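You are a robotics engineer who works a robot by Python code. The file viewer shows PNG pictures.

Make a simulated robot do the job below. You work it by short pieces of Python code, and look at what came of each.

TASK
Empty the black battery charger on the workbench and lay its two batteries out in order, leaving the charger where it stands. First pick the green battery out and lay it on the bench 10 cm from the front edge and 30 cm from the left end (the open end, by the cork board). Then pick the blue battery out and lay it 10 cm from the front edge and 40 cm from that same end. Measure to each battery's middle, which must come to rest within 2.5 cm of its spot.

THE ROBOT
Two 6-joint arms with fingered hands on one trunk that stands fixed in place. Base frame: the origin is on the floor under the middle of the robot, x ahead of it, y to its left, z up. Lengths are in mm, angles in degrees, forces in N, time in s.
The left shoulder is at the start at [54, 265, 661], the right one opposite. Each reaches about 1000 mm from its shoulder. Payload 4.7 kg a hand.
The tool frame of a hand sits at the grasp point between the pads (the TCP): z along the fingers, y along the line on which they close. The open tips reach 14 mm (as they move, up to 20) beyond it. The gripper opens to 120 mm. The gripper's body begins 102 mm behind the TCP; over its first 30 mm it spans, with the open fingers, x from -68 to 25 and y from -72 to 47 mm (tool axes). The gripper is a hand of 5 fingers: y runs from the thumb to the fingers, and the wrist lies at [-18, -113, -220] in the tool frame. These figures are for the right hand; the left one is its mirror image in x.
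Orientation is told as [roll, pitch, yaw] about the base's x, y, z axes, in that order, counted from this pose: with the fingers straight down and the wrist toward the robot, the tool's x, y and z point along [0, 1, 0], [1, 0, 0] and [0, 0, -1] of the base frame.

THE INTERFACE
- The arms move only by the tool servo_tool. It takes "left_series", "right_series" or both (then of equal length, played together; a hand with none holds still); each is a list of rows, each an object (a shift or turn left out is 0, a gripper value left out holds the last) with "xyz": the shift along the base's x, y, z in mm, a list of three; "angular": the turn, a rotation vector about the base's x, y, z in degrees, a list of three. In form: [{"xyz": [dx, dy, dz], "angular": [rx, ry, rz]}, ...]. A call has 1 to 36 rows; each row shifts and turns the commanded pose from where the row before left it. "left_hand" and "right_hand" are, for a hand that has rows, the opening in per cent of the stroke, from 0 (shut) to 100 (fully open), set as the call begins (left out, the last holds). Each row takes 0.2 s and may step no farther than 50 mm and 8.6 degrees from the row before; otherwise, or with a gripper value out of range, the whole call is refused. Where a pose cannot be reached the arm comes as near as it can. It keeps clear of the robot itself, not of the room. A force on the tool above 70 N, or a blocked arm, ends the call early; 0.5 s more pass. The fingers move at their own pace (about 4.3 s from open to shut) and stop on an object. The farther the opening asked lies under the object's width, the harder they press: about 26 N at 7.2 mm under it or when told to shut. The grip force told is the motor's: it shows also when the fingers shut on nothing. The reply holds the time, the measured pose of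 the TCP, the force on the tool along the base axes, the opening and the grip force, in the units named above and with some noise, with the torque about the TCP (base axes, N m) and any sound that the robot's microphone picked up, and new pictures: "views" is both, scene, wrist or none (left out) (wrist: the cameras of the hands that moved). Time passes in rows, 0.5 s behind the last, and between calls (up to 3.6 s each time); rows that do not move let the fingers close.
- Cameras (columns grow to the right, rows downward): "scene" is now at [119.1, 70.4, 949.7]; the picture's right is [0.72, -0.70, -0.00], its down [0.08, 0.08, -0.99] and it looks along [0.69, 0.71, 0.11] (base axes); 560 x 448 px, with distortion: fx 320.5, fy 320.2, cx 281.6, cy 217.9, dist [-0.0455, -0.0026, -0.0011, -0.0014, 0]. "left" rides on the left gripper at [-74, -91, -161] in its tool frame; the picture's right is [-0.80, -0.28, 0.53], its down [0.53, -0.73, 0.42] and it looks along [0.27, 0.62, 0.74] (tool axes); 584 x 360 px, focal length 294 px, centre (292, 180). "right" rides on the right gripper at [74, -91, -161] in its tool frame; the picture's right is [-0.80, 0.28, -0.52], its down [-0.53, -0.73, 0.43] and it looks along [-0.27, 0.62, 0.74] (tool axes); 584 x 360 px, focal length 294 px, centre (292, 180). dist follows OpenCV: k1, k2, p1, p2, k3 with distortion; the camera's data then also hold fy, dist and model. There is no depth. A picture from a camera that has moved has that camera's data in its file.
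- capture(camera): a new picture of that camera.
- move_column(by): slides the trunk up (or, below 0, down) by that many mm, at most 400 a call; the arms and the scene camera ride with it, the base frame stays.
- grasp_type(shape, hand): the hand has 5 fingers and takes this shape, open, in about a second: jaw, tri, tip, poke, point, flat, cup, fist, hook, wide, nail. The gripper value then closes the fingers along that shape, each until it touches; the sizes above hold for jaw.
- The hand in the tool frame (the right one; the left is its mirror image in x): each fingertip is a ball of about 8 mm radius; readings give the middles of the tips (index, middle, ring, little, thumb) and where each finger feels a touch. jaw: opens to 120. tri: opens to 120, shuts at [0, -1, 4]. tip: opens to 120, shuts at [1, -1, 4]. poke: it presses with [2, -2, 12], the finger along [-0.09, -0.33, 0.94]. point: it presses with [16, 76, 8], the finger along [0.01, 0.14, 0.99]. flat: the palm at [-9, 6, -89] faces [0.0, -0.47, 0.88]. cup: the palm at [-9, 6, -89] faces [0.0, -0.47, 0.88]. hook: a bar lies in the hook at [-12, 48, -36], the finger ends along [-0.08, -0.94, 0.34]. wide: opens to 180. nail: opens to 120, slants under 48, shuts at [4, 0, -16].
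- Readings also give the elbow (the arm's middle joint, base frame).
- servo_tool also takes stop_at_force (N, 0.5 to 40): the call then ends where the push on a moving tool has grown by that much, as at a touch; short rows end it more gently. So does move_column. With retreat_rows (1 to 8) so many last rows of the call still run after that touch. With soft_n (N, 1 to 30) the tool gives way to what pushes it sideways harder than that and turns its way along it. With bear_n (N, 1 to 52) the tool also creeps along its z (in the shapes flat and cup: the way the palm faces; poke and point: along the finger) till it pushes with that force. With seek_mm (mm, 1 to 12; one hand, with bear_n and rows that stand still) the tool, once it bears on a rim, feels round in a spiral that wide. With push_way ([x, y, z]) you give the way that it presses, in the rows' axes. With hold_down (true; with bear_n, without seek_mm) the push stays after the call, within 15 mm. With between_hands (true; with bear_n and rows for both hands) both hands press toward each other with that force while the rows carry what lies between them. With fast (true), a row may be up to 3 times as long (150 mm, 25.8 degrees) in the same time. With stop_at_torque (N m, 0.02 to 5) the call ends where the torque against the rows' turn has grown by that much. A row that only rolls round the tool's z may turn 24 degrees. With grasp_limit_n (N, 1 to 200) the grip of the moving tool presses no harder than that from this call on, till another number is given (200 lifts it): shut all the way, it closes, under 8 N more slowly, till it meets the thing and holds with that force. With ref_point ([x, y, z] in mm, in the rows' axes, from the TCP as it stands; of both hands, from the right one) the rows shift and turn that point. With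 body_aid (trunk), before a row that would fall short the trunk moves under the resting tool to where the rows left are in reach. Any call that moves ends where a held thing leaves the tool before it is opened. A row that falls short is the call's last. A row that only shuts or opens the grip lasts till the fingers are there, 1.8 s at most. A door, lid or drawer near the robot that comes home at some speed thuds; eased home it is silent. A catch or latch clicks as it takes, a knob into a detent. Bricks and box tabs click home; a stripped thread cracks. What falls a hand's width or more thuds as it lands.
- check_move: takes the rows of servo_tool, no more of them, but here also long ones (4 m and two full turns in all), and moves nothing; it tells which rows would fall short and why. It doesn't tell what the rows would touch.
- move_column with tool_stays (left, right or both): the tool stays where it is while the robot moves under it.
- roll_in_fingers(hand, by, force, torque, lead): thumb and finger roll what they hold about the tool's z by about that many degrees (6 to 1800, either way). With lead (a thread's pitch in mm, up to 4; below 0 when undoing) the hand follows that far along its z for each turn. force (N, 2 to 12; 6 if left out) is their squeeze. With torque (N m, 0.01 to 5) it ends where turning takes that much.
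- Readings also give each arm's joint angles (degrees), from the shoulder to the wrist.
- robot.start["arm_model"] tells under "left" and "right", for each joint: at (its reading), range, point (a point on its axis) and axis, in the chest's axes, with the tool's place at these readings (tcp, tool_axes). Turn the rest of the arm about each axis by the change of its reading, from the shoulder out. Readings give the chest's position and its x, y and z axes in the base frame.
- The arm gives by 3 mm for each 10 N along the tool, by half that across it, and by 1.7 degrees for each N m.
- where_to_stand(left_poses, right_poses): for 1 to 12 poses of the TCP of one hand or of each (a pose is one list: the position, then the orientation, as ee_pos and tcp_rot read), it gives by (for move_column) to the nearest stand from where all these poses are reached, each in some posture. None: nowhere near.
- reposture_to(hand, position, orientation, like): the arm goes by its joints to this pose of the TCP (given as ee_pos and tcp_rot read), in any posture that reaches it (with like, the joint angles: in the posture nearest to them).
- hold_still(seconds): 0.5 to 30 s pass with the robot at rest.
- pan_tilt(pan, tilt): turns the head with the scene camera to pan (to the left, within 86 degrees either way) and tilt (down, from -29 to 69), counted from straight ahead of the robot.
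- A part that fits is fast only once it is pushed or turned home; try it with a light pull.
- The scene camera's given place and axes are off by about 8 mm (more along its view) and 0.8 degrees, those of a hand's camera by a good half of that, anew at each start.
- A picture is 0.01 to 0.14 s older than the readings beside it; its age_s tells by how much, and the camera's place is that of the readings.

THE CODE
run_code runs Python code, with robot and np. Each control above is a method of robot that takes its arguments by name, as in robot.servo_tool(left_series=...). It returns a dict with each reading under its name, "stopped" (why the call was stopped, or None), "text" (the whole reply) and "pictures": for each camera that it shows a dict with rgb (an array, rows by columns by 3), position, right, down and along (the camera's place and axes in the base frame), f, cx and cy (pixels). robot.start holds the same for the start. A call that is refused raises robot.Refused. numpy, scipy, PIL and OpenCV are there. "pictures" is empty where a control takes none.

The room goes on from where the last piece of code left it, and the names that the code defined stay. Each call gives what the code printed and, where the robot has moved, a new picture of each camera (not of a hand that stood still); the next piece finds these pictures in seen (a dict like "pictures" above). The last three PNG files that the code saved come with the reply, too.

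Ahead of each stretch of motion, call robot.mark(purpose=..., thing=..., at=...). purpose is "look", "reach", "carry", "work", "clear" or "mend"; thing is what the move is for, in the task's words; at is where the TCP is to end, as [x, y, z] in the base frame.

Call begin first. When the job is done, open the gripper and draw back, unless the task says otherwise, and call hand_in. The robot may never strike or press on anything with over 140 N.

Request:
begin()

```text
The code runs in /workdir/runs/start0.
time_s: 0.0
left_ee_pos: [250.7, 234.3, 537.2]
left_tcp_rot: [-131.7, -58.7, 87.7]
left_ft_force: [0.7, 1.3, 0.3]
left_wrist_torque: [-0.02, 0.01, 0.0]
left_opening: 119.8
left_gripper_force: 0.1
left_shape: jaw
left_fingertips: [[-6.8, 67.1, 4.2], [12.4, 67.8, 5.3], [32.7, 69.3, 0.0], [50.1, 66.7, -22.4], [0.5, -68.4, 3.2]]
left_joint angles: [-45.9, 4.9, 0.0, 143.8, -10.8, 46.4, 71.5]
left_elbow: [-223.8, 268.3, 333.9]
right_ee_pos: [590.4, 8.8, 1070.3]
right_tcp_rot: [-0.1, 0.1, 0.0]
right_ft_force: [0.3, -0.3, -0.1]
right_wrist_torque: [0.0, 0.01, 0.01]
right_opening: 119.7
right_gripper_force: 0.0
right_shape: jaw
right_fingertips: [[7.3, 68.2, 4.1], [-12.6, 67.4, 4.8], [-33.6, 68.8, 0.4], [-51.2, 66.8, -21.9], [0.2, -68.9, 2.3]]
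right_joint angles: [146.0, 12.9, 0.0, 5.7, 16.1, -111.6, 20.9]
right_elbow: [292.8, -114.7, 1036.1]
trunk travel left (down, up): [-131.0, 809.0]
chest position: [-0.7, -0.2, 654.8]
chest axes: [[1.0, 0.0004, -0.0015], [-0.0004, 1.0, -0.0011], [0.0015, 0.0011, 1.0]]
head pan, tilt: [45.7, -6.6]
at 0 s; pictures: scene, right, left
```

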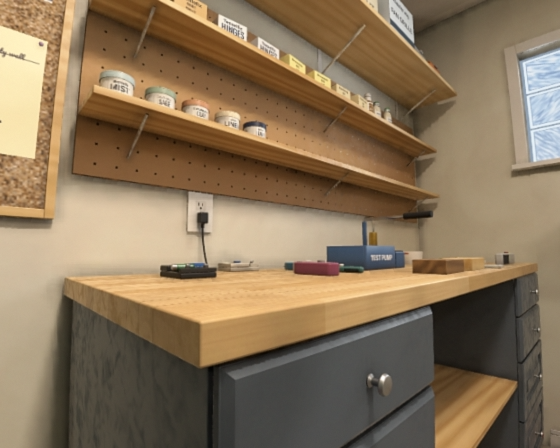

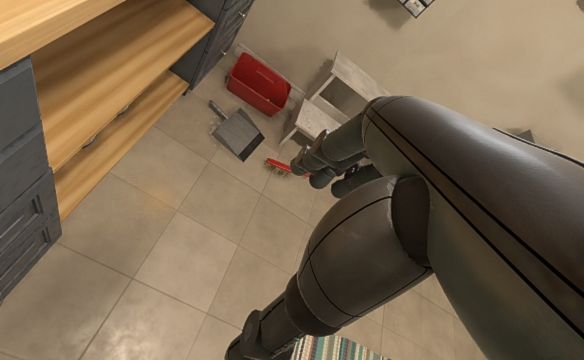

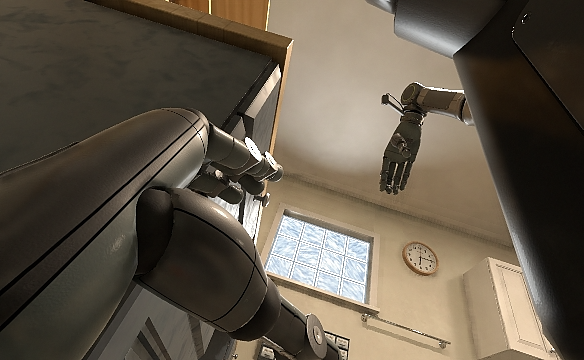

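```python
import json
s=robot.start
for k,v in s.items():
    if k=='pictures':
        for c,p in v.items():
            print(c,{kk:(vv if kk!='rgb' else vv.shape) for kk,vv in p.items()})
    else: print(k,v)
from PIL import Image
im=Image.fromarray(s['pictures']['scene']['rgb']); im.resize((1680,1344),Image.LANCZOS).save('s0.png')
```

```text
stopped None
text time_s: 0.0
left_ee_pos: [250.7, 234.3, 537.2]
left_tcp_rot: [-131.7, -58.7, 87.7]
left_ft_force: [0.7, 1.3, 0.3]
left_wrist_torque: [-0.02, 0.01, 0.0]
left_opening: 119.8
left_gripper_force: 0.1
left_shape: jaw
left_fingertips: [[-6.8, 67.1, 4.2], [12.4, 67.8, 5.3], [32.7, 69.3, 0.0], [50.1, 66.7, -22.4], [0.5, -68.4, 3.2]]
left_joint angles: [-45.9, 4.9, 0.0, 143.8, -10.8, 46.4, 71.5]
left_elbow: [-223.8, 268.3, 333.9]
right_ee_pos: [590.4, 8.8, 1070.3]
right_tcp_rot: [-0.1, 0.1, 0.0]
right_ft_force: [0.3, -0.3, -0.1]
right_wrist_torque: [0.0, 0.01, 0.01]
right_opening: 119.7
right_gripper_force: 0.0
right_shape: jaw
right_fingertips: [[7.3, 68.2, 4.1], [-12.6, 67.4, 4.8], [-33.6, 68.8, 0.4], [-51.2, 66.8, -21.9], [0.2, -68.9, 2.3]]
right_joint angles: [146.0, 12.9, 0.0, 5.7, 16.1, -111.6, 20.9]
right_elbow: [292.8, -114.7, 1036.1]
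trunk travel left (down, up): [-131.0, 809.0]
chest position: [-0.7, -0.2, 654.8]
chest axes: [[1.0, 0.0004, -0.0015], [-0.0004, 1.0, -0.0011], [0.0015, 0.0011, 1.0]]
head pan, tilt: [45.7, -6.6]
time_s 0.0
left_ee_pos [250.7, 234.3, 537.2]
left_tcp_rot [-131.7, -58.7, 87.7]
left_ft_force [0.7, 1.3, 0.3]
left_wrist_torque [-0.02, 0.01, 0.0]
left_opening 119.8
left_gripper_force 0.1
left_shape jaw
left_fingertips [[-6.8, 67.1, 4.2], [12.4, 67.8, 5.3], [32.7, 69.3, 0.0], [50.1, 66.7, -22.4], [0.5, -68.4, 3.2]]
left_joint angles [-45.9, 4.9, 0.0, 143.8, -10.8, 46.4, 71.5]
left_elbow [-223.8, 268.3, 333.9]
right_ee_pos [590.4, 8.8, 1070.3]
right_tcp_rot [-0.1, 0.1, 0.0]
right_ft_force [0.3, -0.3, -0.1]
right_wrist_torque [0.0, 0.01, 0.01]
right_opening 119.7
right_gripper_force 0.0
right_shape jaw
right_fingertips [[7.3, 68.2, 4.1], [-12.6, 67.4, 4.8], [-33.6, 68.8, 0.4], [-51.2, 66.8, -21.9], [0.2, -68.9, 2.3]]
right_joint angles [146.0, 12.9, 0.0, 5.7, 16.1, -111.6, 20.9]
right_elbow [292.8, -114.7, 1036.1]
trunk travel left (down, up) [-131.0, 809.0]
chest position [-0.7, -0.2, 654.8]
chest axes [[1.0, 0.0004, -0.0015], [-0.0004, 1.0, -0.0011], [0.0015, 0.0011, 1.0]]
head pan, tilt [45.7, -6.6]
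scene {'position': array([119.1,  70.4, 949.7]), 'right': array([ 7.165e-01, -6.976e-01, -3.000e-04]), 'down': array([ 0.0789,  0.0815, -0.9935]), 'along': array([0.6931, 0.7119, 0.1134]), 'f': 320.5, 'cx': 281.6, 'cy': 217.9, 'fy': 320.2, 'dist': array([-0.0455, -0.0026, -0.0011, -0.0014,  0.    ]), 'model': 'radial', 'age_s': 0.032, 'rgb': (448, 560, 3)}
right {'position': array([ 501.3,   84.1, 1229.7]), 'right': array([ 0.2802, -0.8033,  0.5255]), 'down': array([-0.7326, -0.5327, -0.4236]), 'along': array([ 0.6203, -0.2663, -0.7378]), 'f': 293.8, 'cx': 292.0, 'cy': 180.0, 'age_s': 0.02, 'rgb': (360, 584, 3)}
left {'position': array([ 81.1, 238.1, 433.6]), 'right': array([-0.1811, -0.9494,  0.2564]), 'down': array([ 0.6589, -0.3108, -0.685 ]), 'along': array([0.7301, 0.0449, 0.6818]), 'f': 293.8, 'cx': 292.0, 'cy': 180.0, 'age_s': 0.023, 'rgb': (360, 584, 3)}
arm_model {'left': {'at': [-45.86, 4.86, 0.0, 143.83, -10.76, 46.41, 71.51], 'range': [[-66.0, 170.0], [-23.0, 147.0], [0.0, 0.0], [2.0, 144.0], [-164.0, 164.0], [-115.0, 115.0], [-172.0, 172.0]], 'point': [[69.0, 190.6, 0.6], [53.0, 264.1, 7.2], [-36.7, 263.9, -84.3], [-223.3, 270.1, -319.9], [-116.5, 288.9, -333.4], [100.0, 317.1, -295.1], [132.3, 308.0, -251.6]], 'axis': [[0.0004, -0.955, -0.2965], [0.6975, 0.2128, -0.6843], [0.0, 0.0, 0.0], [0.1534, -0.9771, -0.1475], [-0.9767, -0.1273, -0.1727], [0.1787, -0.9281, -0.3267], [-0.5875, 0.1657, -0.7921]], 'slides': [False, False, False, False, False, False, False], 'tcp': [248.8, 233.2, -114.7], 'tool_axes': [[0.6919, 0.6106, -0.3854], [0.0183, 0.5188, 0.8547], [0.7218, -0.5984, 0.3477]]}, 'right': {'at': [146.04, 12.86, 0.0, 5.71, 16.1, -111.61, 20.88], 'range': [[-66.0, 170.0], [-23.0, 147.0], [0.0, 0.0], [2.0, 144.0], [-164.0, 164.0], [-115.0, 115.0], [-172.0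, 172.0]], 'point': [[69.0, -192.0, 0.2], [81.4, -255.5, 39.2], [152.6, -215.1, 137.7], [291.9, -115.4, 384.8], [369.5, -85.1, 455.5], [473.8, -11.9, 636.9], [507.0, -11.8, 593.0]], 'axis': [[-0.0004, -0.9557, 0.2945], [0.8302, -0.1645, -0.5326], [0.0, 0.0, 0.0], [0.0417, -0.9345, 0.3536], [0.4704, 0.3306, 0.8182], [0.2845, -0.9345, 0.214], [0.6034, 0.0011, -0.7975]], 'slides': [False, False, False, False, False, False, False], 'tcp': [587.6, 6.3, 416.8], 'tool_axes': [[-0.0003, 1.0, 0.0011], [1.0, 0.0003, 0.0019], [0.0019, 0.0011, -1.0]]}}
at 0 s; pictures: s0.png
```

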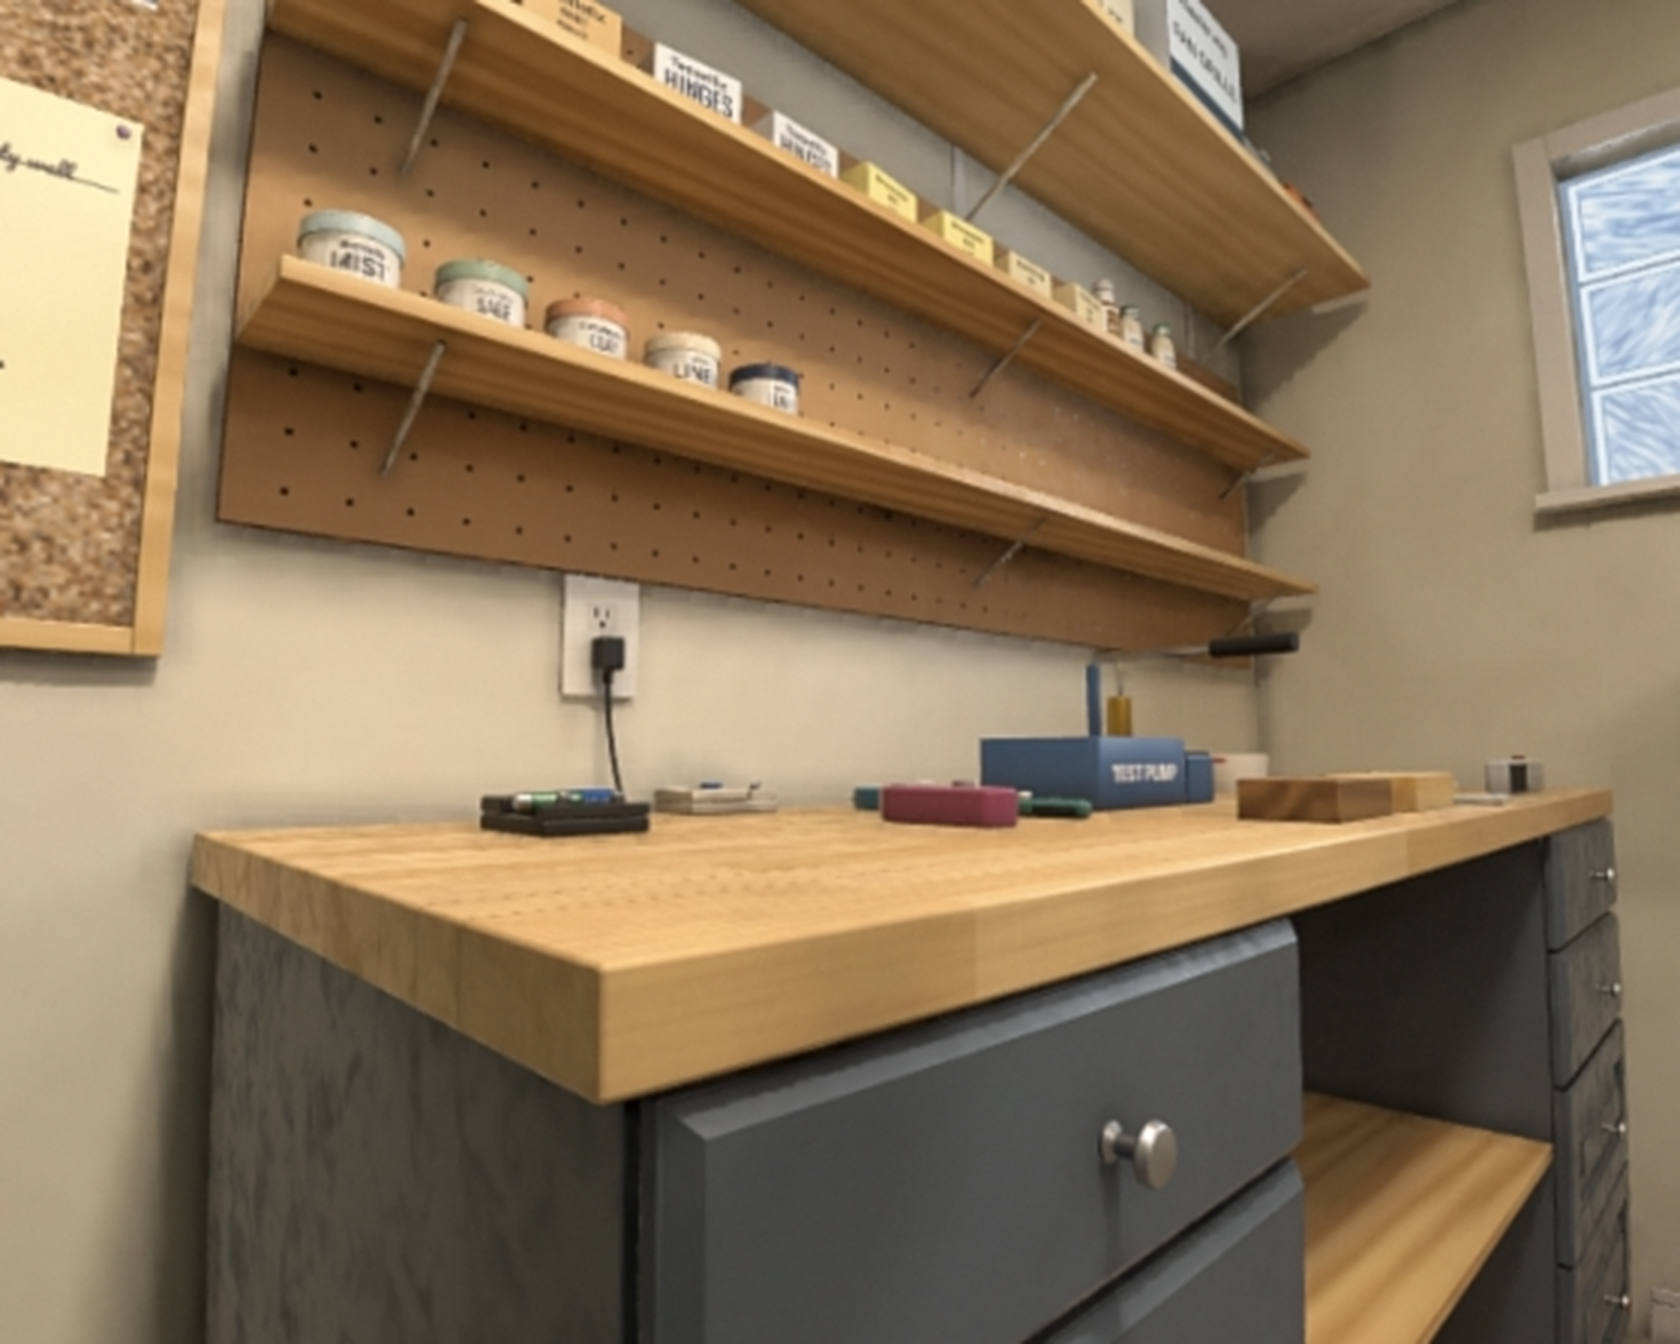

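```python
import cv2
from PIL import Image, ImageDraw
from scipy.spatial.transform import Rotation as Rot
def ray(p,u,v):
    fx=p['f']; fy=p.get('fy',fx)
    K=np.array([[fx,0,p['cx']],[0,fy,p['cy']],[0,0,1.]])
    d=np.array(p.get('dist',np.zeros(5)),float)
    x,y=cv2.undistortPoints(np.array([[[u,v]]],float),K,d)[0,0]
    r=np.array(p['along'])+x*np.array(p['right'])+y*np.array(p['down'])
    return np.array(p['position'],float), r/np.linalg.norm(r)
def proj(p,P):
    P=np.atleast_2d(np.array(P,float))-np.array(p['position'])
    c=np.stack([P@np.array(p['right']),P@np.array(p['down']),P@np.array(p['along'])],1)
    fx=p['f']; fy=p.get('fy',fx)
    K=np.array([[fx,0,p['cx']],[0,fy,p['cy']],[0,0,1.]])
    d=np.array(p.get('dist',np.zeros(5)),float)
    return cv2.projectPoints(c,np.zeros(3),np.zeros(3),K,d)[0][:,0]
def onz(p,u,v,z):
    o,r=ray(p,u,v); return o+r*(z-o[2])/r[2]
def tri(obs):
    A=np.zeros((3,3));b=np.zeros(3);rs=[]
    for p,u,v in obs:
        o,r=ray(p,u,v);M=np.eye(3)-np.outer(r,r);A+=M;b+=M@o;rs.append((o,M))
    X=np.linalg.solve(A,b)
    return X,[round(float(np.linalg.norm(M@(X-o))),1) for o,M in rs]
def crop(p,box,s,name,grid=10,pts=None):
    rgb=p['rgb'] if isinstance(p,dict) else p
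    im=Image.fromarray(np.asarray(rgb).astype(np.uint8)).crop(box)
    im=im.resize((im.width*s,im.height*s),Image.BICUBIC)
    d=ImageDraw.Draw(im)
    if grid:
        for u in range((box[0]//grid+1)*grid,box[2],grid):
            X=(u-box[0]+.5)*s; d.line([X,0,X,8],fill=(255,0,0)); d.text((X+2,8),str(u),fill=(255,0,0))
        for v in range((box[1]//grid+1)*grid,box[3],grid):
            Y=(v-box[1]+.5)*s; d.line([0,Y,8,Y],fill=(255,0,0)); d.text((10,Y-5),str(v),fill=(255,0,0))
    if pts is not None:
        for u,v in pts:
            X=(u-box[0]+.5)*s;Y=(v-box[1]+.5)*s
            d.ellipse([X-2,Y-2,X+2,Y+2],fill=(255,0,255))
    im.save(name)
np.set_printoptions(precision=2,suppress=True)
S0=s['pictures']['scene'];L0=s['pictures']['left'];R0=s['pictures']['right']
crop(L0,(200,0,340,220),6,'a.png')
crop(S0,(140,240,280,380),8,'b.png')
```

```text
at 0 s; pictures: a.png, b.png
```

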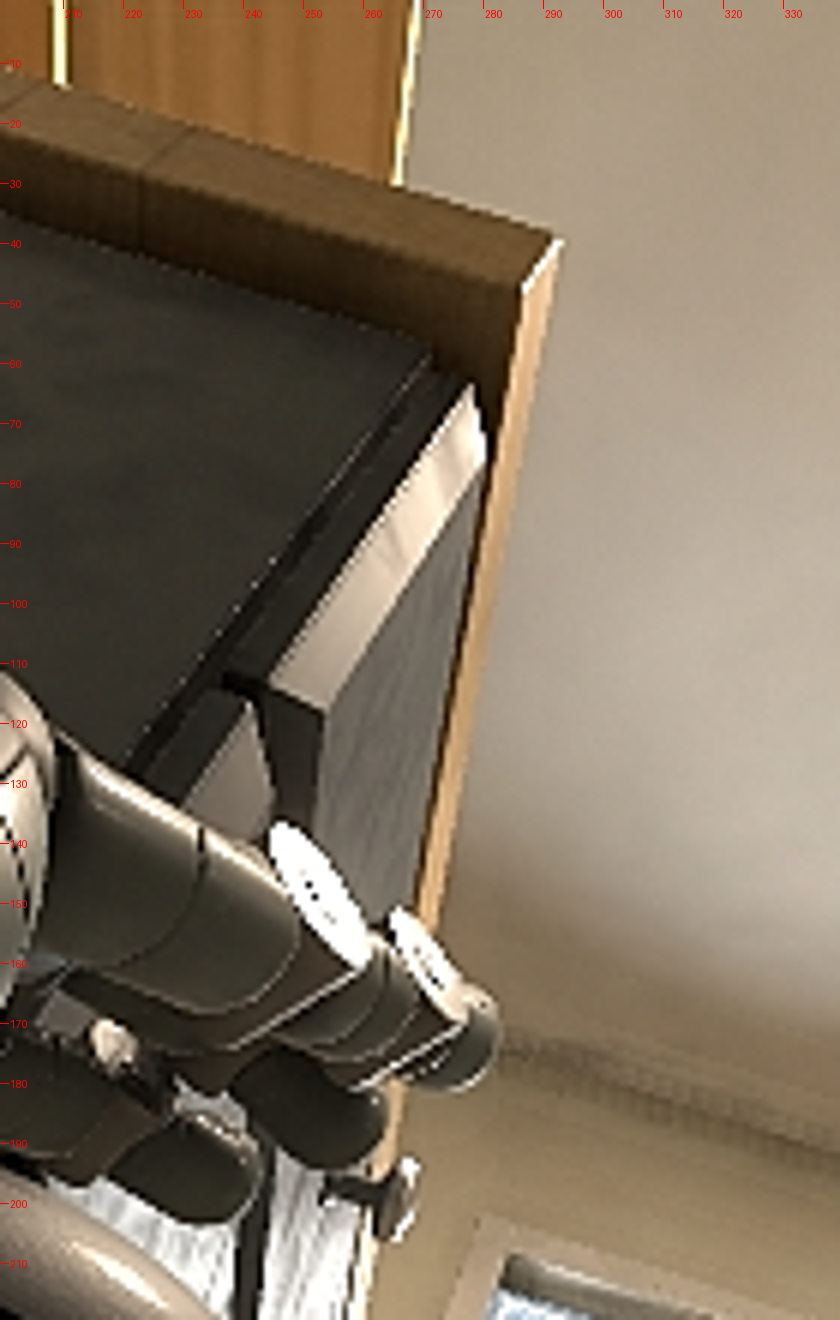

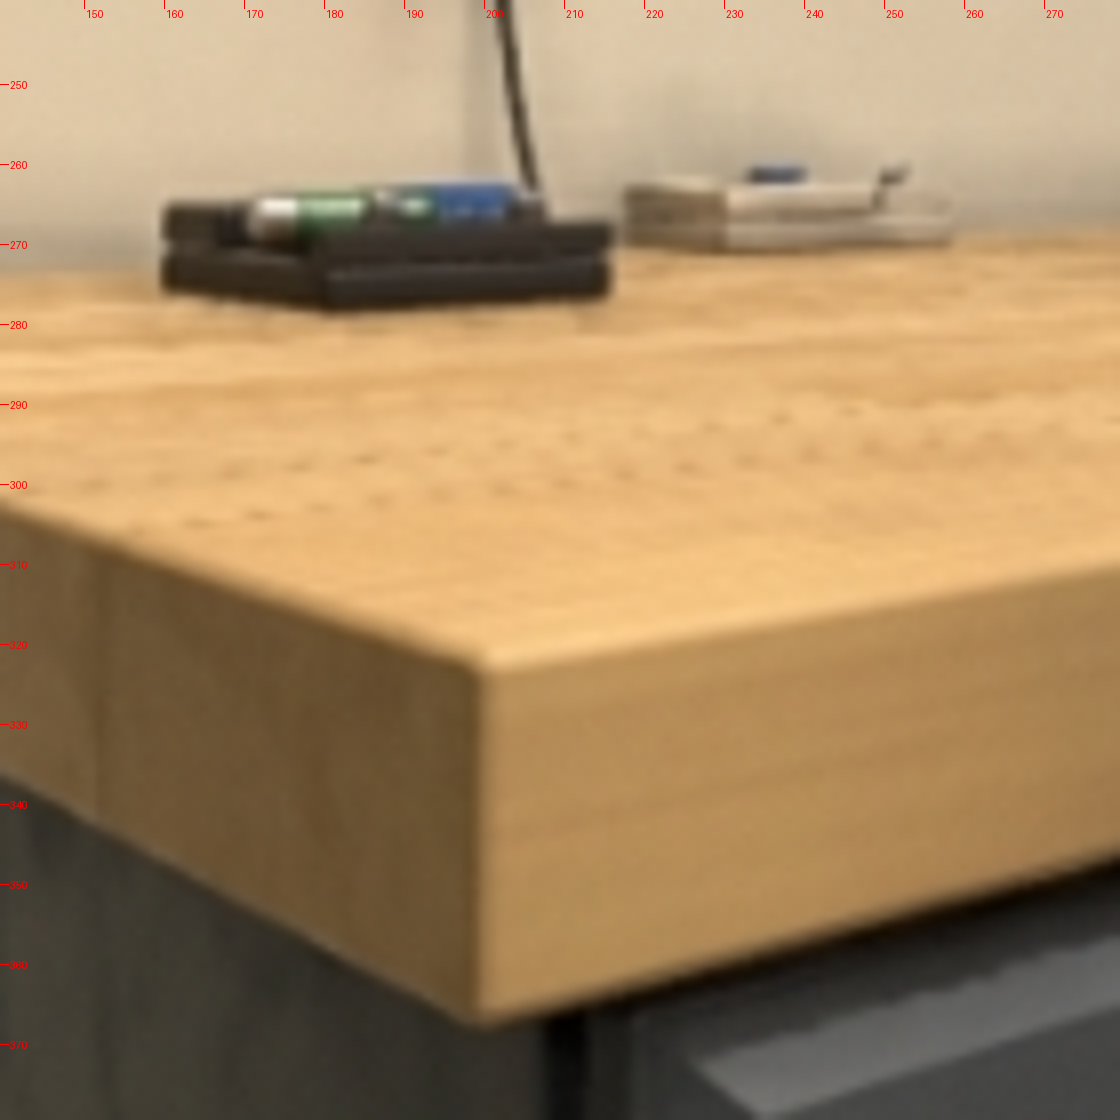

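```python
print(tri([(S0,200,322),(L0,292.5,38.5)]))
print(tri([(S0,199.5,367.5),(L0,286.3,47.3)]))
for z in (890,895,900):
  print(z,[onz(S0,u,v,z) for u,v in [(200,322),(65,277.5),(537,263.5),(181,278.5),(216,277),(160,276)]])
def Rtool(rpy):
    B=np.array([[0,1,0],[1,0,0],[0,0,-1.]]).T
    return Rot.from_euler('xyz',rpy,degrees=True).as_matrix()@B
def rpy_of(R):
    B=np.array([[0,1,0],[1,0,0],[0,0,-1.]]).T
    return Rot.from_matrix(R@B.T).as_euler('xyz',degrees=True)
RL=Rtool(s['left_tcp_rot']);print(RL.T)
for t in s['left_fingertips']+[[18,-113,-220]]: print(np.array(s['left_ee_pos'])+RL@np.array(t))
```

```text
(array([267.56, 325.19, 890.8 ]), [0.2, 0.2])
(array([266.87, 324.31, 852.52]), [0.6, 0.6])
890 [array([269.62, 328.4 , 890.  ]), array([ 286.32, 1018.39,  890.  ]), array([2369.08,  324.45,  890.  ]), array([498.92, 816.95, 890.  ]), array([593.15, 806.17, 890.  ]), array([498.11, 938.28, 890.  ])]
895 [array([257.01, 306.79, 895.  ]), array([272.32, 939.  , 895.  ]), array([2180.64,  303.17,  895.  ]), array([467.11, 754.43, 895.  ]), array([553.44, 744.54, 895.  ]), array([466.37, 865.59, 895.  ])]
900 [array([244.4 , 285.18, 900.  ]), array([258.31, 859.6 , 900.  ]), array([1992.2,  281.9,  900. ]), array([435.3, 691.9, 900. ]), array([513.74, 682.92, 900.  ]), array([434.63, 792.91, 900.  ])]
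[[ 0.69  0.61 -0.39]
 [ 0.02  0.52  0.85]
 [ 0.72 -0.6   0.35]]
[250.44 262.47 598.62]
[264.51 273.9  592.15]
[274.72 290.25 583.73]
[270.47 312.92 567.02]
[251.93 197.19 479.67]
[101.66 318.18 357.63]
at 0 s; pictures: none, as the robot has not moved
```

```python
from scipy.optimize import least_squares
AM=s['arm_model']['left']
def fk(q,chest):
    q=np.array(q,float); T=np.eye(4); pts=[]
    for i in range(7):
        a=np.array(AM['axis'][i]);p=np.array(AM['point'][i])
        pts.append(T[:3,:3]@p+T[:3,3])
        if np.linalg.norm(a)<.5: continue
        R=Rot.from_rotvec(a/np.linalg.norm(a)*np.radians(q[i]-AM['at'][i])).as_matrix()
        M=np.eye(4);M[:3,:3]=R;M[:3,3]=p-R@p;T=T@M
    P=T[:3,:3]@np.array(AM['tcp'])+T[:3,3]; R=T[:3,:3]@np.array(AM['tool_axes']).T
    c=np.array([0,0,chest])
    return P+c,R,np.array(pts)+c
idx=[0,1,3,4,5,6]
lo=np.array([AM['range'][i][0] for i in idx]);hi=np.array([AM['range'][i][1] for i in idx])
def full(x):
    q=np.zeros(7);q[idx]=x;return q
def ik(P,R,chest,q0):
    def f(x):
        p,r,_=fk(full(x),chest)
        return np.r_[p-P,Rot.from_matrix(r@R.T).as_rotvec()*300]
    r=least_squares(f,np.clip(np.array(q0)[idx],lo+.01,hi-.01),bounds=(lo,hi))
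    return full(r.x),np.linalg.norm(r.fun)
def ikall(P,R,chest,n=30):
    out=[];rng=np.random.default_rng(0)
    for k in range(n):
        q,e=ik(np.array(P,float),R,chest,full(rng.uniform(lo,hi)))
        if e<1 and not any(np.abs(q-o).max()<2 for o in out): out.append(q)
    return out
print(fk(s['left_joint angles'],654.8))
for ch in (1055,1150,1250,1350):
  for P in ([530,850,915],[567,425,900],[667,425,900]):
    for yaw in (0,):
      for q in ikall(P,Rtool([0,0,yaw]),ch,12): print(ch,P,yaw,q.round(0),fk(q,ch)[2][3].round(0))
print(robot.where_to_stand(left_poses=[[530,850,915,0,0,0],[567,425,900,0,0,0],[667,425,900,0,0,0]])['text'])
```

```text
(array([248.86, 233.17, 539.6 ]), array([[ 0.69,  0.02,  0.72],
       [ 0.61,  0.52, -0.6 ],
       [-0.39,  0.86,  0.35]]), array([[  69.  ,  190.6 ,  655.4 ],
       [  52.99,  264.1 ,  662.01],
       [ -36.79,  263.97,  570.58],
       [-223.58,  270.33,  335.14],
       [-116.79,  289.12,  321.5 ],
       [  99.77,  317.26,  359.53],
       [ 132.13,  308.11,  402.97]]))
1055 [530, 850, 915] 0 [ 20.  88.   0.  56. -84.  72. 151.] [ 155.  687. 1058.]
1055 [530, 850, 915] 0 [ 20.  88.   0.  56.  96. -72. -29.] [ 155.  687. 1058.]
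1055 [530, 850, 915] 0 [-65. 133.   0.  50.  23.  50. 108.] [ 229.  616. 1229.]
1055 [567, 425, 900] 0 [  32.   61.    0.  125. -120.  102. -141.] [270. 622. 916.]
1055 [567, 425, 900] 0 [  32.   61.    0.  124.   60. -102.   39.] [270. 622. 916.]
1055 [667, 425, 900] 0 [  42.   48.    0.  107. -133.  105. -156.] [351. 550. 887.]
1055 [667, 425, 900] 0 [  42.   48.    0.  107.   47. -105.   24.] [351. 550. 887.]
1150 [530, 850, 915] 0 [ 13.  82.   0.  58.  96. -64. -32.] [ 146.  685. 1105.]
1150 [530, 850, 915] 0 [ 13.  82.   0.  58. -84.  64. 148.] [ 146.  686. 1105.]
1150 [567, 425, 900] 0 [  22.   54.    0.  125. -132.   97. -147.] [234. 599. 934.]
1150 [567, 425, 900] 0 [ 22.  54.   0. 125.  48. -97.  33.] [234. 599. 934.]
1150 [667, 425, 900] 0 [  32.   43.    0.  107. -140.   97. -160.] [314. 536. 917.]
1150 [667, 425, 900] 0 [ 32.  43.   0. 107.  40. -97.  20.] [314. 536. 917.]
1250 [530, 850, 915] 0 [ 12.  74.   0.  54.  92. -59. -37.] [ 153.  673. 1145.]
1250 [530, 850, 915] 0 [ 12.  74.   0.  54. -88.  59. 143.] [ 153.  673. 1145.]
1250 [567, 425, 900] 0 [  13.   44.    0.  120. -143.   89. -156.] [192. 557. 960.]
1250 [567, 425, 900] 0 [ 13.  44.   0. 120.  37. -89.  24.] [192. 557. 960.]
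1250 [667, 425, 900] 0 [  25.   37.    0.  103. -147.   88. -165.] [275. 508. 960.]
1250 [667, 425, 900] 0 [ 25.  37.   0. 103.  33. -88.  15.] [275. 508. 960.]
1350 [530, 850, 915] 0 [ 15.  65.   0.  43.  90. -55. -48.] [ 180.  648. 1190.]
1350 [530, 850, 915] 0 [ 15.  65.   0.  43. -90.  55. 132.] [ 180.  648. 1190.]
1350 [567, 425, 900] 0 [   7.   35.    0.  112. -151.   79. -165.] [ 153.  508. 1007.]
1350 [567, 425, 900] 0 [  7.  35.   0. 112.  29. -79.  15.] [ 153.  508. 1007.]
1350 [667, 425, 900] 0 [  19.   31.    0.   95. -153.   76. -171.] [ 244.  474. 1018.]
1350 [667, 425, 900] 0 [ 19.  31.   0.  95.  27. -76.   9.] [ 244.  474. 1018.]
by: 400.0
at 0 s; pictures: scene
```

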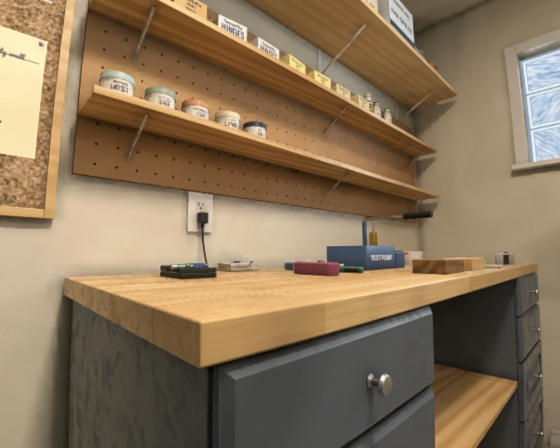

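```python
rows=[{'xyz':[0,-10,0]},{'xyz':[0,-20,0]},{'xyz':[0,-20,0]},{'xyz':[0,-10,0]}]
print(robot.check_move(left_series=rows)['text'])
q,e=ik(np.array([248.9,173.2,539.6]),RL,654.8,s['left_joint angles']);print(q,e,fk(q,654.8)[2])
# shelf estimates from the first picture: left ends on the plane x~275
for nm,(u,v) in dict(sh1front=(94,92),sh1back=(79,114),peg=(73,173)).items():
    o,r=ray(S0,u,v); print(nm,o+r*(1010-o[1])/r[1], o+r*(300-o[0])/r[0])
```

```text
left hand would fall short: row 2, 3, 4 (row 2: joint 3 at its end (1 is at the shoulder); short by 10.0 mm and 0.0 degrees; the last pose is in reach with the trunk moved by 300.0 mm; with body_aid the robot looks for a place from which the rows are in reach)
left fingertips at the last pose, as now bent (base frame): [[249.0, 203.0, 601.0], [264.0, 214.0, 593.0], [274.0, 230.0, 585.0], [271.0, 253.0, 568.0], [251.0, 136.0, 481.0]]
[-49.08 -15.21   0.   144.   -33.49  55.44  90.3 ] 2.1452393277319346 [[  69.    190.6   655.4 ]
 [  52.16  263.83  662.88]
 [ -29.49  219.35  574.71]
 [-198.58  122.67  345.74]
 [ -99.47  165.01  327.67]
 [ 100.25  256.53  357.2 ]
 [ 132.55  247.55  400.72]]
sh1front [ 319.06 1010.   1388.87] [ 300.    920.43 1347.01]
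sh1back [ 288.19 1010.   1316.06] [ 300.   1075.6  1341.64]
peg [ 286.21 1010.   1155.87] [ 300.   1087.53 1172.88]
at 0 s; pictures: scene
```

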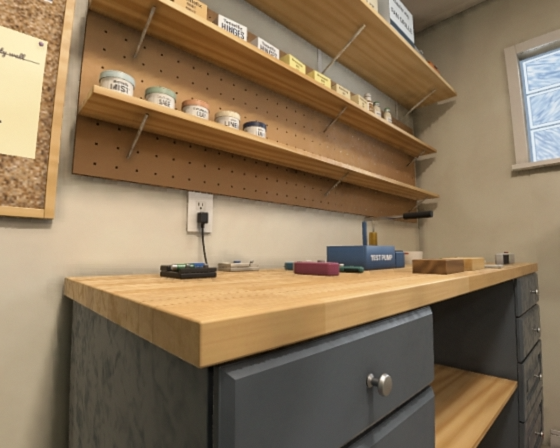

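```python
Rg=Rtool([0,0,0]); rv=Rot.from_matrix(Rg@RL.T).as_rotvec(degrees=True);print(rv,np.linalg.norm(rv))
HP=np.array([[x,y,z] for x in(-28,68) for y in(-79,86) for z in np.linspace(-154,13,12)])
def clear_corner(P,R):
    W=P+HP@R.T
    dx=np.maximum(267-W[:,0],0);dy=np.maximum(325-W[:,1],0)
    return np.hypot(dx,dy).min()
P0=np.array([248.86,233.17,539.6])
for sh in ([0,-50,-15],[0,-50,-25],[10,-55,-15],[15,-60,-10],[20,-60,-5],[30,-60,0]):
  for fr in (0,.05,.1):
    R=Rot.from_rotvec(rv*fr,degrees=True).as_matrix()@RL
    q,e=ik(P0+sh,R,654.8,s['left_joint angles']);print(sh,fr,q.round(0),round(e,1),round(clear_corner(P0+sh,R)),fk(q,654.8)[2][3].round())
```

```text
[58.53 93.67 10.16] 110.91575994462006
[0, -50, -15] 0 [-48. -12.   0. 142. -29.  55.  86.] 0.0 23 [-206.  149.  341.]
[0, -50, -15] 0.05 [-50.  -9.   0. 144. -32.  52.  87.] 5.2 24 [-221.  161.  350.]
[0, -50, -15] 0.1 [-52.  -8.   0. 144. -33.  50.  86.] 21.0 24 [-232.  170.  357.]
[0, -50, -25] 0 [-48. -11.   0. 140. -29.  57.  85.] 0.0 23 [-207.  150.  341.]
[0, -50, -25] 0.05 [-51.  -9.   0. 143. -32.  52.  87.] 0.0 24 [-223.  162.  351.]
[0, -50, -25] 0.1 [-52.  -8.   0. 144. -34.  50.  87.] 12.7 24 [-235.  171.  359.]
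[10, -55, -15] 0 [-47. -13.   0. 142. -32.  55.  88.] 0.0 21 [-195.  141.  335.]
[10, -55, -15] 0.05 [-49. -11.   0. 144. -35.  51.  89.] 4.7 21 [-209.  151.  343.]
[10, -55, -15] 0.1 [-50. -10.   0. 144. -36.  49.  89.] 20.7 22 [-220.  160.  349.]
[15, -60, -10] 0 [-46. -15.   0. 142. -34.  54.  90.] 0.0 22 [-187.  130.  334.]
[15, -60, -10] 0.05 [-48. -13.   0. 144. -37.  51.  91.] 8.3 23 [-200.  140.  340.]
[15, -60, -10] 0.1 [-49. -12.   0. 144. -38.  50.  90.] 24.6 24 [-211.  148.  345.]
[20, -60, -5] 0 [-45. -15.   0. 143. -35.  53.  90.] 0.0 20 [-182.  131.  330.]
[20, -60, -5] 0.05 [-47. -13.   0. 144. -37.  50.  91.] 12.0 20 [-194.  140.  335.]
[20, -60, -5] 0.1 [-48. -12.   0. 144. -39.  49.  91.] 28.3 20 [-204.  149.  340.]
[30, -60, 0] 0 [-43. -15.   0. 144. -36.  50.  91.] 0.0 12 [-172.  134.  321.]
[30, -60, 0] 0.05 [-45. -13.   0. 144. -38.  49.  92.] 14.9 13 [-183.  144.  325.]
[30, -60, 0] 0.1 [-46. -12.   0. 144. -40.  47.  92.] 31.4 14 [-193.  152.  329.]
at 0 s; pictures: none, as the robot has not moved
```

```python
def ease(n):
    t=np.linspace(0,1,n+1); return np.diff(t*t*(3-2*t))
for sh in ([-5,-45,-30],[-15,-40,-35],[0,-50,-25]):
    rows=[{'xyz':(np.array(sh)*w).tolist()} for w in ease(4)]
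    print(sh,clear_corner(P0+sh,RL),robot.check_move(left_series=rows)['text'])
```

```text
[-5, -45, -30] 23.795969929423283 left hand would fall short: row 3, 4 (row 3: the arm would meet the robot's body; short by 5.0 mm and 0.0 degrees; the last pose is in reach with the trunk moved by 200.0 mm; with body_aid the robot looks for a place from which the rows are in reach)
left fingertips at the last pose, as now bent (base frame): [[244.0, 218.0, 571.0], [259.0, 229.0, 563.0], [269.0, 245.0, 555.0], [266.0, 268.0, 538.0], [246.0, 151.0, 451.0]]
[-15, -40, -35] 25.518170253478832 left hand would fall short: row 4 (row 4: the arm would meet the robot's body; short by 9.0 mm and 0.0 degrees; the last pose is in reach with the trunk moved by 150.0 mm; with body_aid the robot looks for a place from which the rows are in reach)
left fingertips at the last pose, as now bent (base frame): [[234.0, 223.0, 566.0], [249.0, 234.0, 558.0], [259.0, 250.0, 550.0], [256.0, 273.0, 533.0], [236.0, 156.0, 446.0]]
[0, -50, -25] 23.40123332551073 left hand would fall short: row 3, 4 (row 3: the arm would meet the robot's body; short by 9.0 mm and 0.0 degrees; the last pose is in reach with the trunk moved by 200.0 mm; with body_aid the robot looks for a place from which the rows are in reach)
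left fingertips at the last pose, as now bent (base frame): [[249.0, 213.0, 576.0], [264.0, 224.0, 568.0], [274.0, 240.0, 560.0], [271.0, 263.0, 543.0], [251.0, 146.0, 456.0]]
at 0 s; pictures: scene
```

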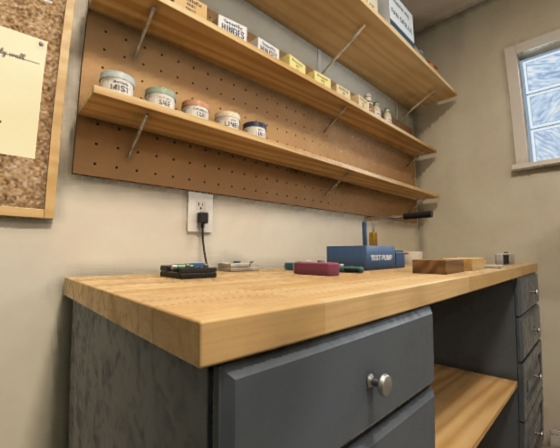

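```python
def rows_from(poses):
    out=[]
    for (p0,r0),(p1,r1) in zip(poses[:-1],poses[1:]):
        out.append({'xyz':(np.array(p1)-np.array(p0)).round(3).tolist(),'angular':Rot.from_matrix(r1@r0.T).as_rotvec(degrees=True).round(3).tolist()})
    return out
qs=np.array(s['left_joint angles'])
for dq in ([0,0,0,-1,-22,0,0],[0,2,0,-2,-25,3,5],[0,3,0,-2,-30,4,8]):
    tt=np.r_[0,np.cumsum(ease(6))]
    poses=[fk(qs+np.array(dq)*t,654.8)[:2] for t in tt]
    rows=rows_from(poses)
    print(dq,poses[-1][0],[round(clear_corner(*p)) for p in poses],max(np.linalg.norm(r['angular']) for r in rows),robot.check_move(left_series=rows)['text'])
```

```text
[0, 0, 0, -1, -22, 0, 0] [266.57 186.16 482.57] [0, 0, 1, 9, 17, 24, 27] 5.302258481062574 every row is in reach
left fingertips at the last pose, as now bent (base frame): [[270.0, 191.0, 550.0], [284.0, 206.0, 547.0], [292.0, 224.0, 544.0], [286.0, 251.0, 537.0], [266.0, 173.0, 414.0]]
[0, 2, 0, -2, -25, 3, 5] [254.95 173.42 469.03] [0, 0, 0, 11, 23, 31, 34] 5.716484059279795 every row is in reach
left fingertips at the last pose, as now bent (base frame): [[261.0, 176.0, 536.0], [276.0, 189.0, 533.0], [286.0, 207.0, 530.0], [283.0, 235.0, 524.0], [251.0, 162.0, 400.0]]
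[0, 3, 0, -2, -30, 4, 8] [250.66 162.23 454.42] [0, 0, 3, 18, 30, 39, 43] 6.807761232593282 every row is in reach
left fingertips at the last pose, as now bent (base frame): [[259.0, 160.0, 521.0], [274.0, 173.0, 518.0], [285.0, 190.0, 517.0], [283.0, 218.0, 513.0], [244.0, 156.0, 385.0]]
at 0 s; pictures: scene
```

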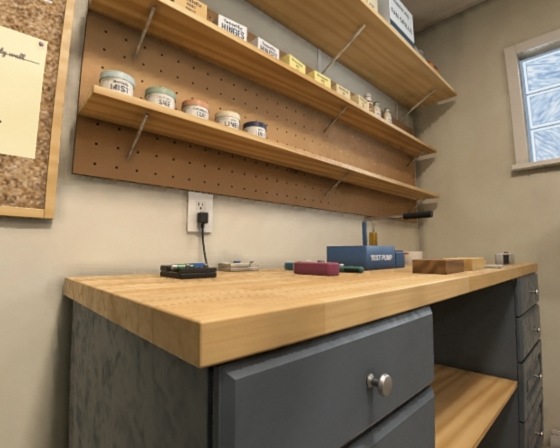

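```python
dq=[0,2,0,-2,-25,3,5]
poses=[fk(qs+np.array(dq)*t,654.8)[:2] for t in tt]
robot.mark(purpose='reach',thing='green battery',at=[256,174,867])
r=robot.servo_tool(left_series=rows_from(poses))
print(r['stopped'],r['left_ee_pos'],r['left_joint angles'],r['left_ft_force'])
if not r['stopped'] and r['left_ee_pos'][1]<185:
    r=robot.move_column(by=400); print(r['text'])
    robot.mark(purpose='look',thing='black battery charger',at=r['left_ee_pos'])
    r=robot.pan_tilt(pan=52,tilt=42); S1=r['pictures']['scene']
    print({k:v for k,v in S1.items() if k!='rgb'})
    crop(S1,(0,0,560,448),3,'a.png',grid=20)
```

```text
None [256.9, 175.8, 468.1] [-45.8, 6.9, 0.0, 141.9, -35.5, 49.2, 76.5] [-0.5, -0.5, 0.9]
time_s: 7.9
left_ee_pos: [256.9, 174.9, 868.1]
left_tcp_rot: [-98.5, -79.5, 53.5]
left_ft_force: [0.3, -0.1, 0.0]
left_wrist_torque: [-0.02, -0.03, 0.05]
left_opening: 119.9
left_gripper_force: 0.1
left_shape: jaw
left_fingertips: [[-6.8, 67.1, 4.2], [12.4, 67.8, 5.3], [32.7, 69.3, 0.0], [50.1, 66.7, -22.4], [0.5, -68.4, 3.2]]
left_joint angles: [-46.0, 6.8, 0.0, 141.8, -35.5, 49.5, 76.5]
left_elbow: [-225.8, 285.6, 739.0]
right_ee_pos: [590.6, 8.0, 1470.1]
right_tcp_rot: [-0.1, 0.1, 0.0]
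right_ft_force: [0.3, 0.1, 1.2]
right_wrist_torque: [-0.03, -0.03, 0.0]
right_opening: 119.6
right_gripper_force: 0.1
right_shape: jaw
right_fingertips: [[7.3, 68.2, 4.1], [-12.6, 67.4, 4.8], [-33.6, 68.8, 0.4], [-51.2, 66.8, -21.9], [0.2, -68.9, 2.3]]
right_joint angles: [145.9, 12.8, 0.0, 6.2, 16.1, -111.9, 20.9]
right_elbow: [295.6, -112.1, 1440.9]
trunk travel left (down, up): [-531.0, 409.0]
chest position: [2.4, 1.5, 1053.8]
chest axes: [[1.0, 0.0, -0.0014], [0.0, 1.0, -0.0011], [0.0014, 0.0011, 1.0]]
head pan, tilt: [45.7, -6.6]
{'position': array([ 108.2,   73.4, 1264.6]), 'right': array([ 0.79, -0.61, -0.  ]), 'down': array([-0.41, -0.53, -0.74]), 'along': array([ 0.46,  0.59, -0.67]), 'f': 320.5, 'cx': 281.6, 'cy': 217.9, 'fy': 320.2, 'dist': array([-0.05, -0.  , -0.  , -0.  ,  0.  ]), 'model': 'radial', 'age_s': 0.041}
at 10 s; pictures: scene, right, left, a.png
```

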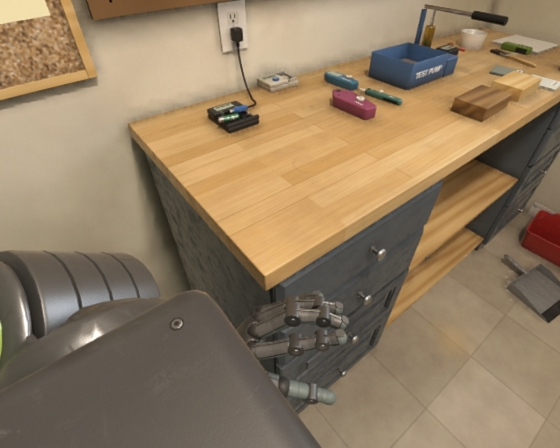

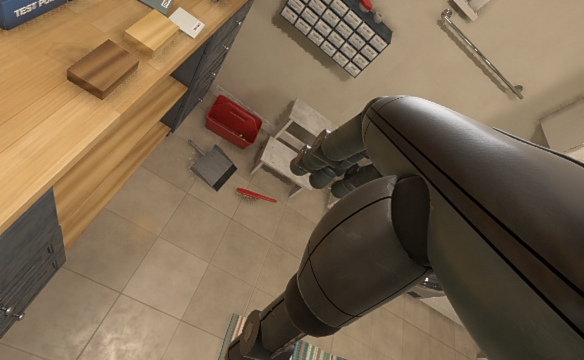

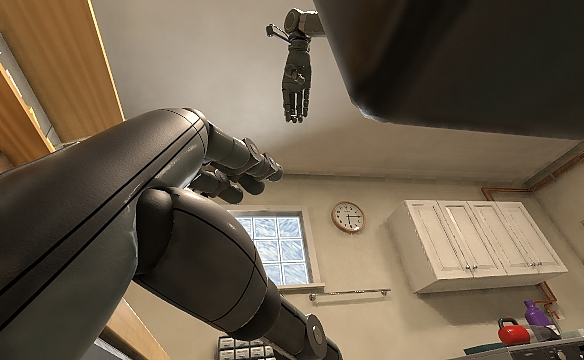

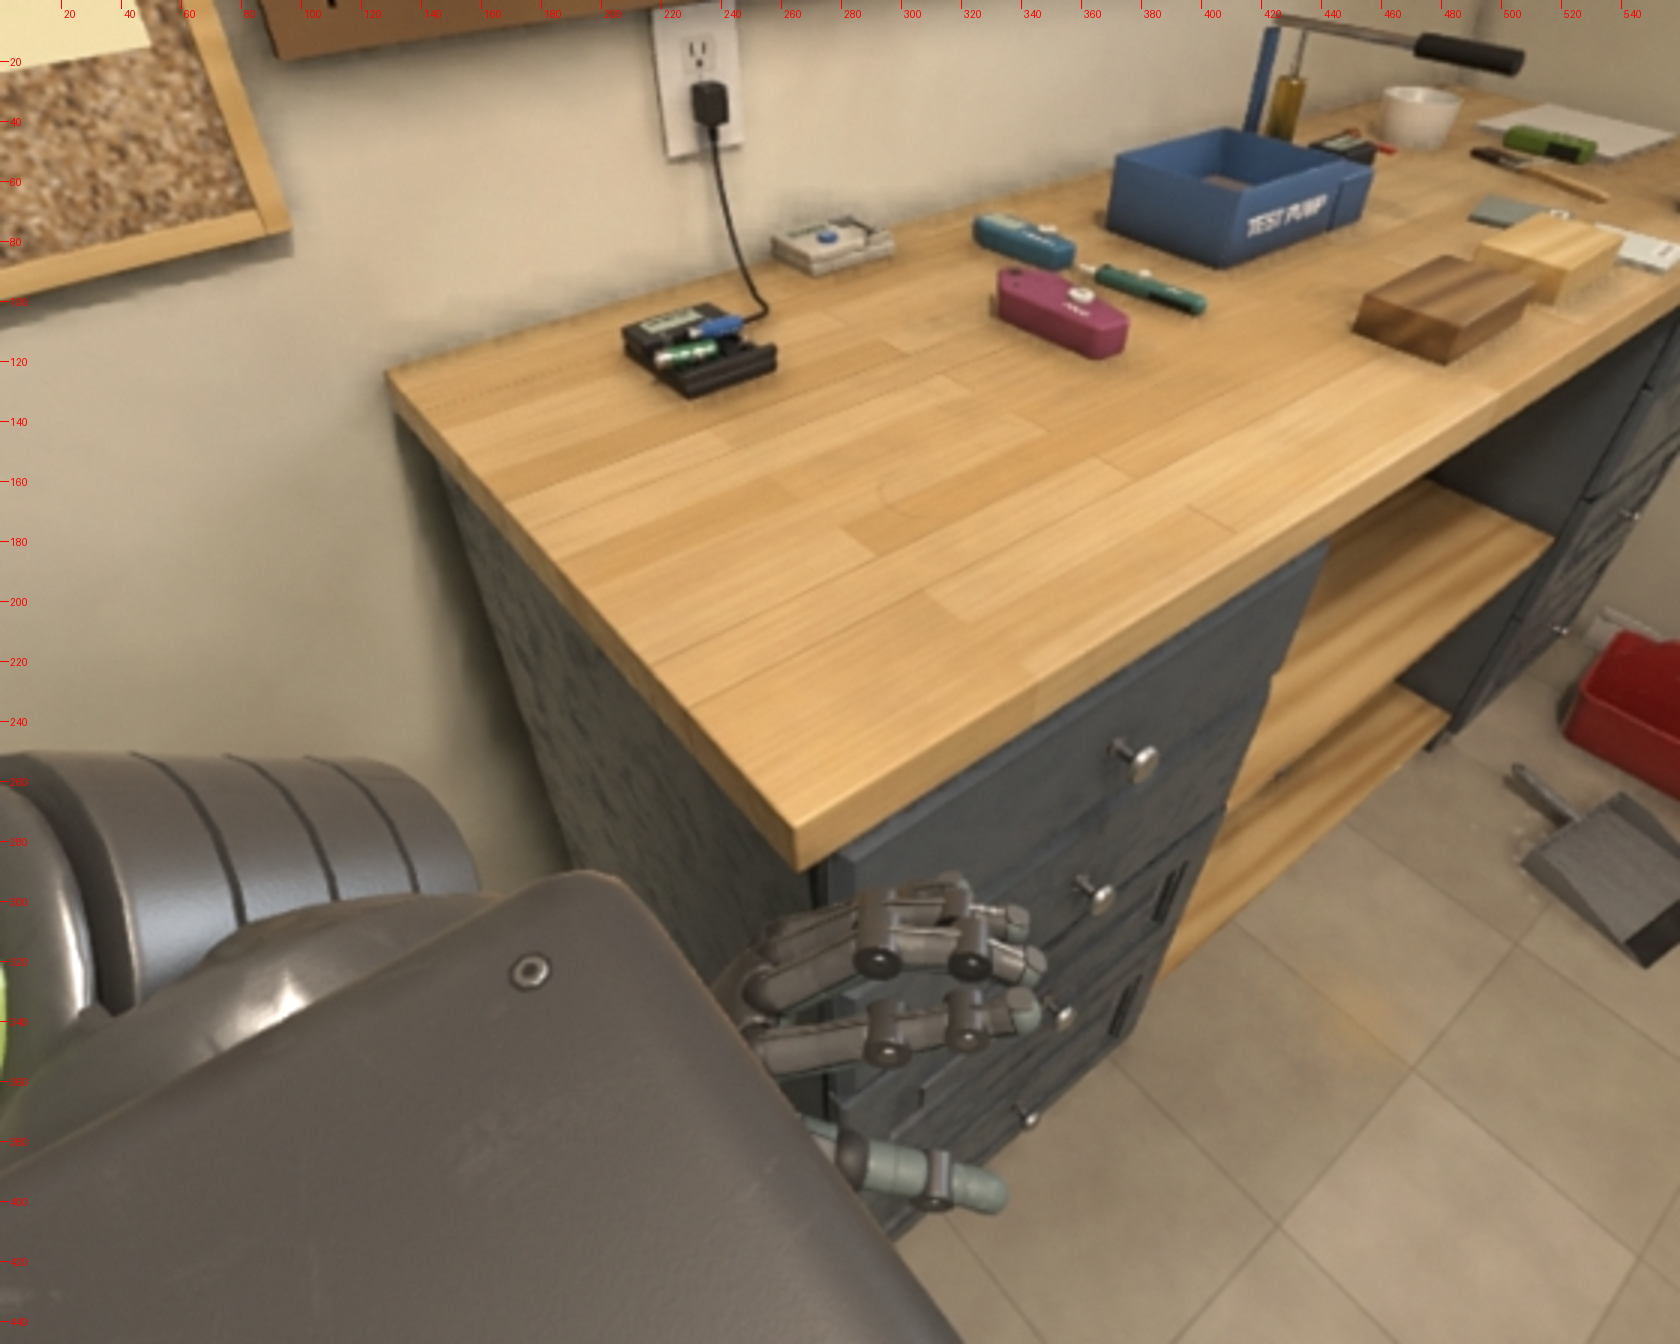

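```python
def avg(cam,n=6):
    ps=[robot.capture(camera=cam)['pictures'][cam] for _ in range(n)]
    p=dict(ps[-1]); p['rgb']=np.mean([q['rgb'].astype(float) for q in ps],0).round().astype(np.uint8)
    for k in('position','right','down','along'): p[k]=np.mean([q[k] for q in ps],0)
    return p
S1=avg('scene'); R1=avg('right',3)
crop(S1,(195,85,275,145),16,'a.png',grid=5)
crop(S1,(240,250,300,300),14,'b.png',grid=5)
crop(S1,(110,105,170,155),14,'c.png',grid=5)
```

```text
at 10 s; pictures: a.png, b.png, c.png
```

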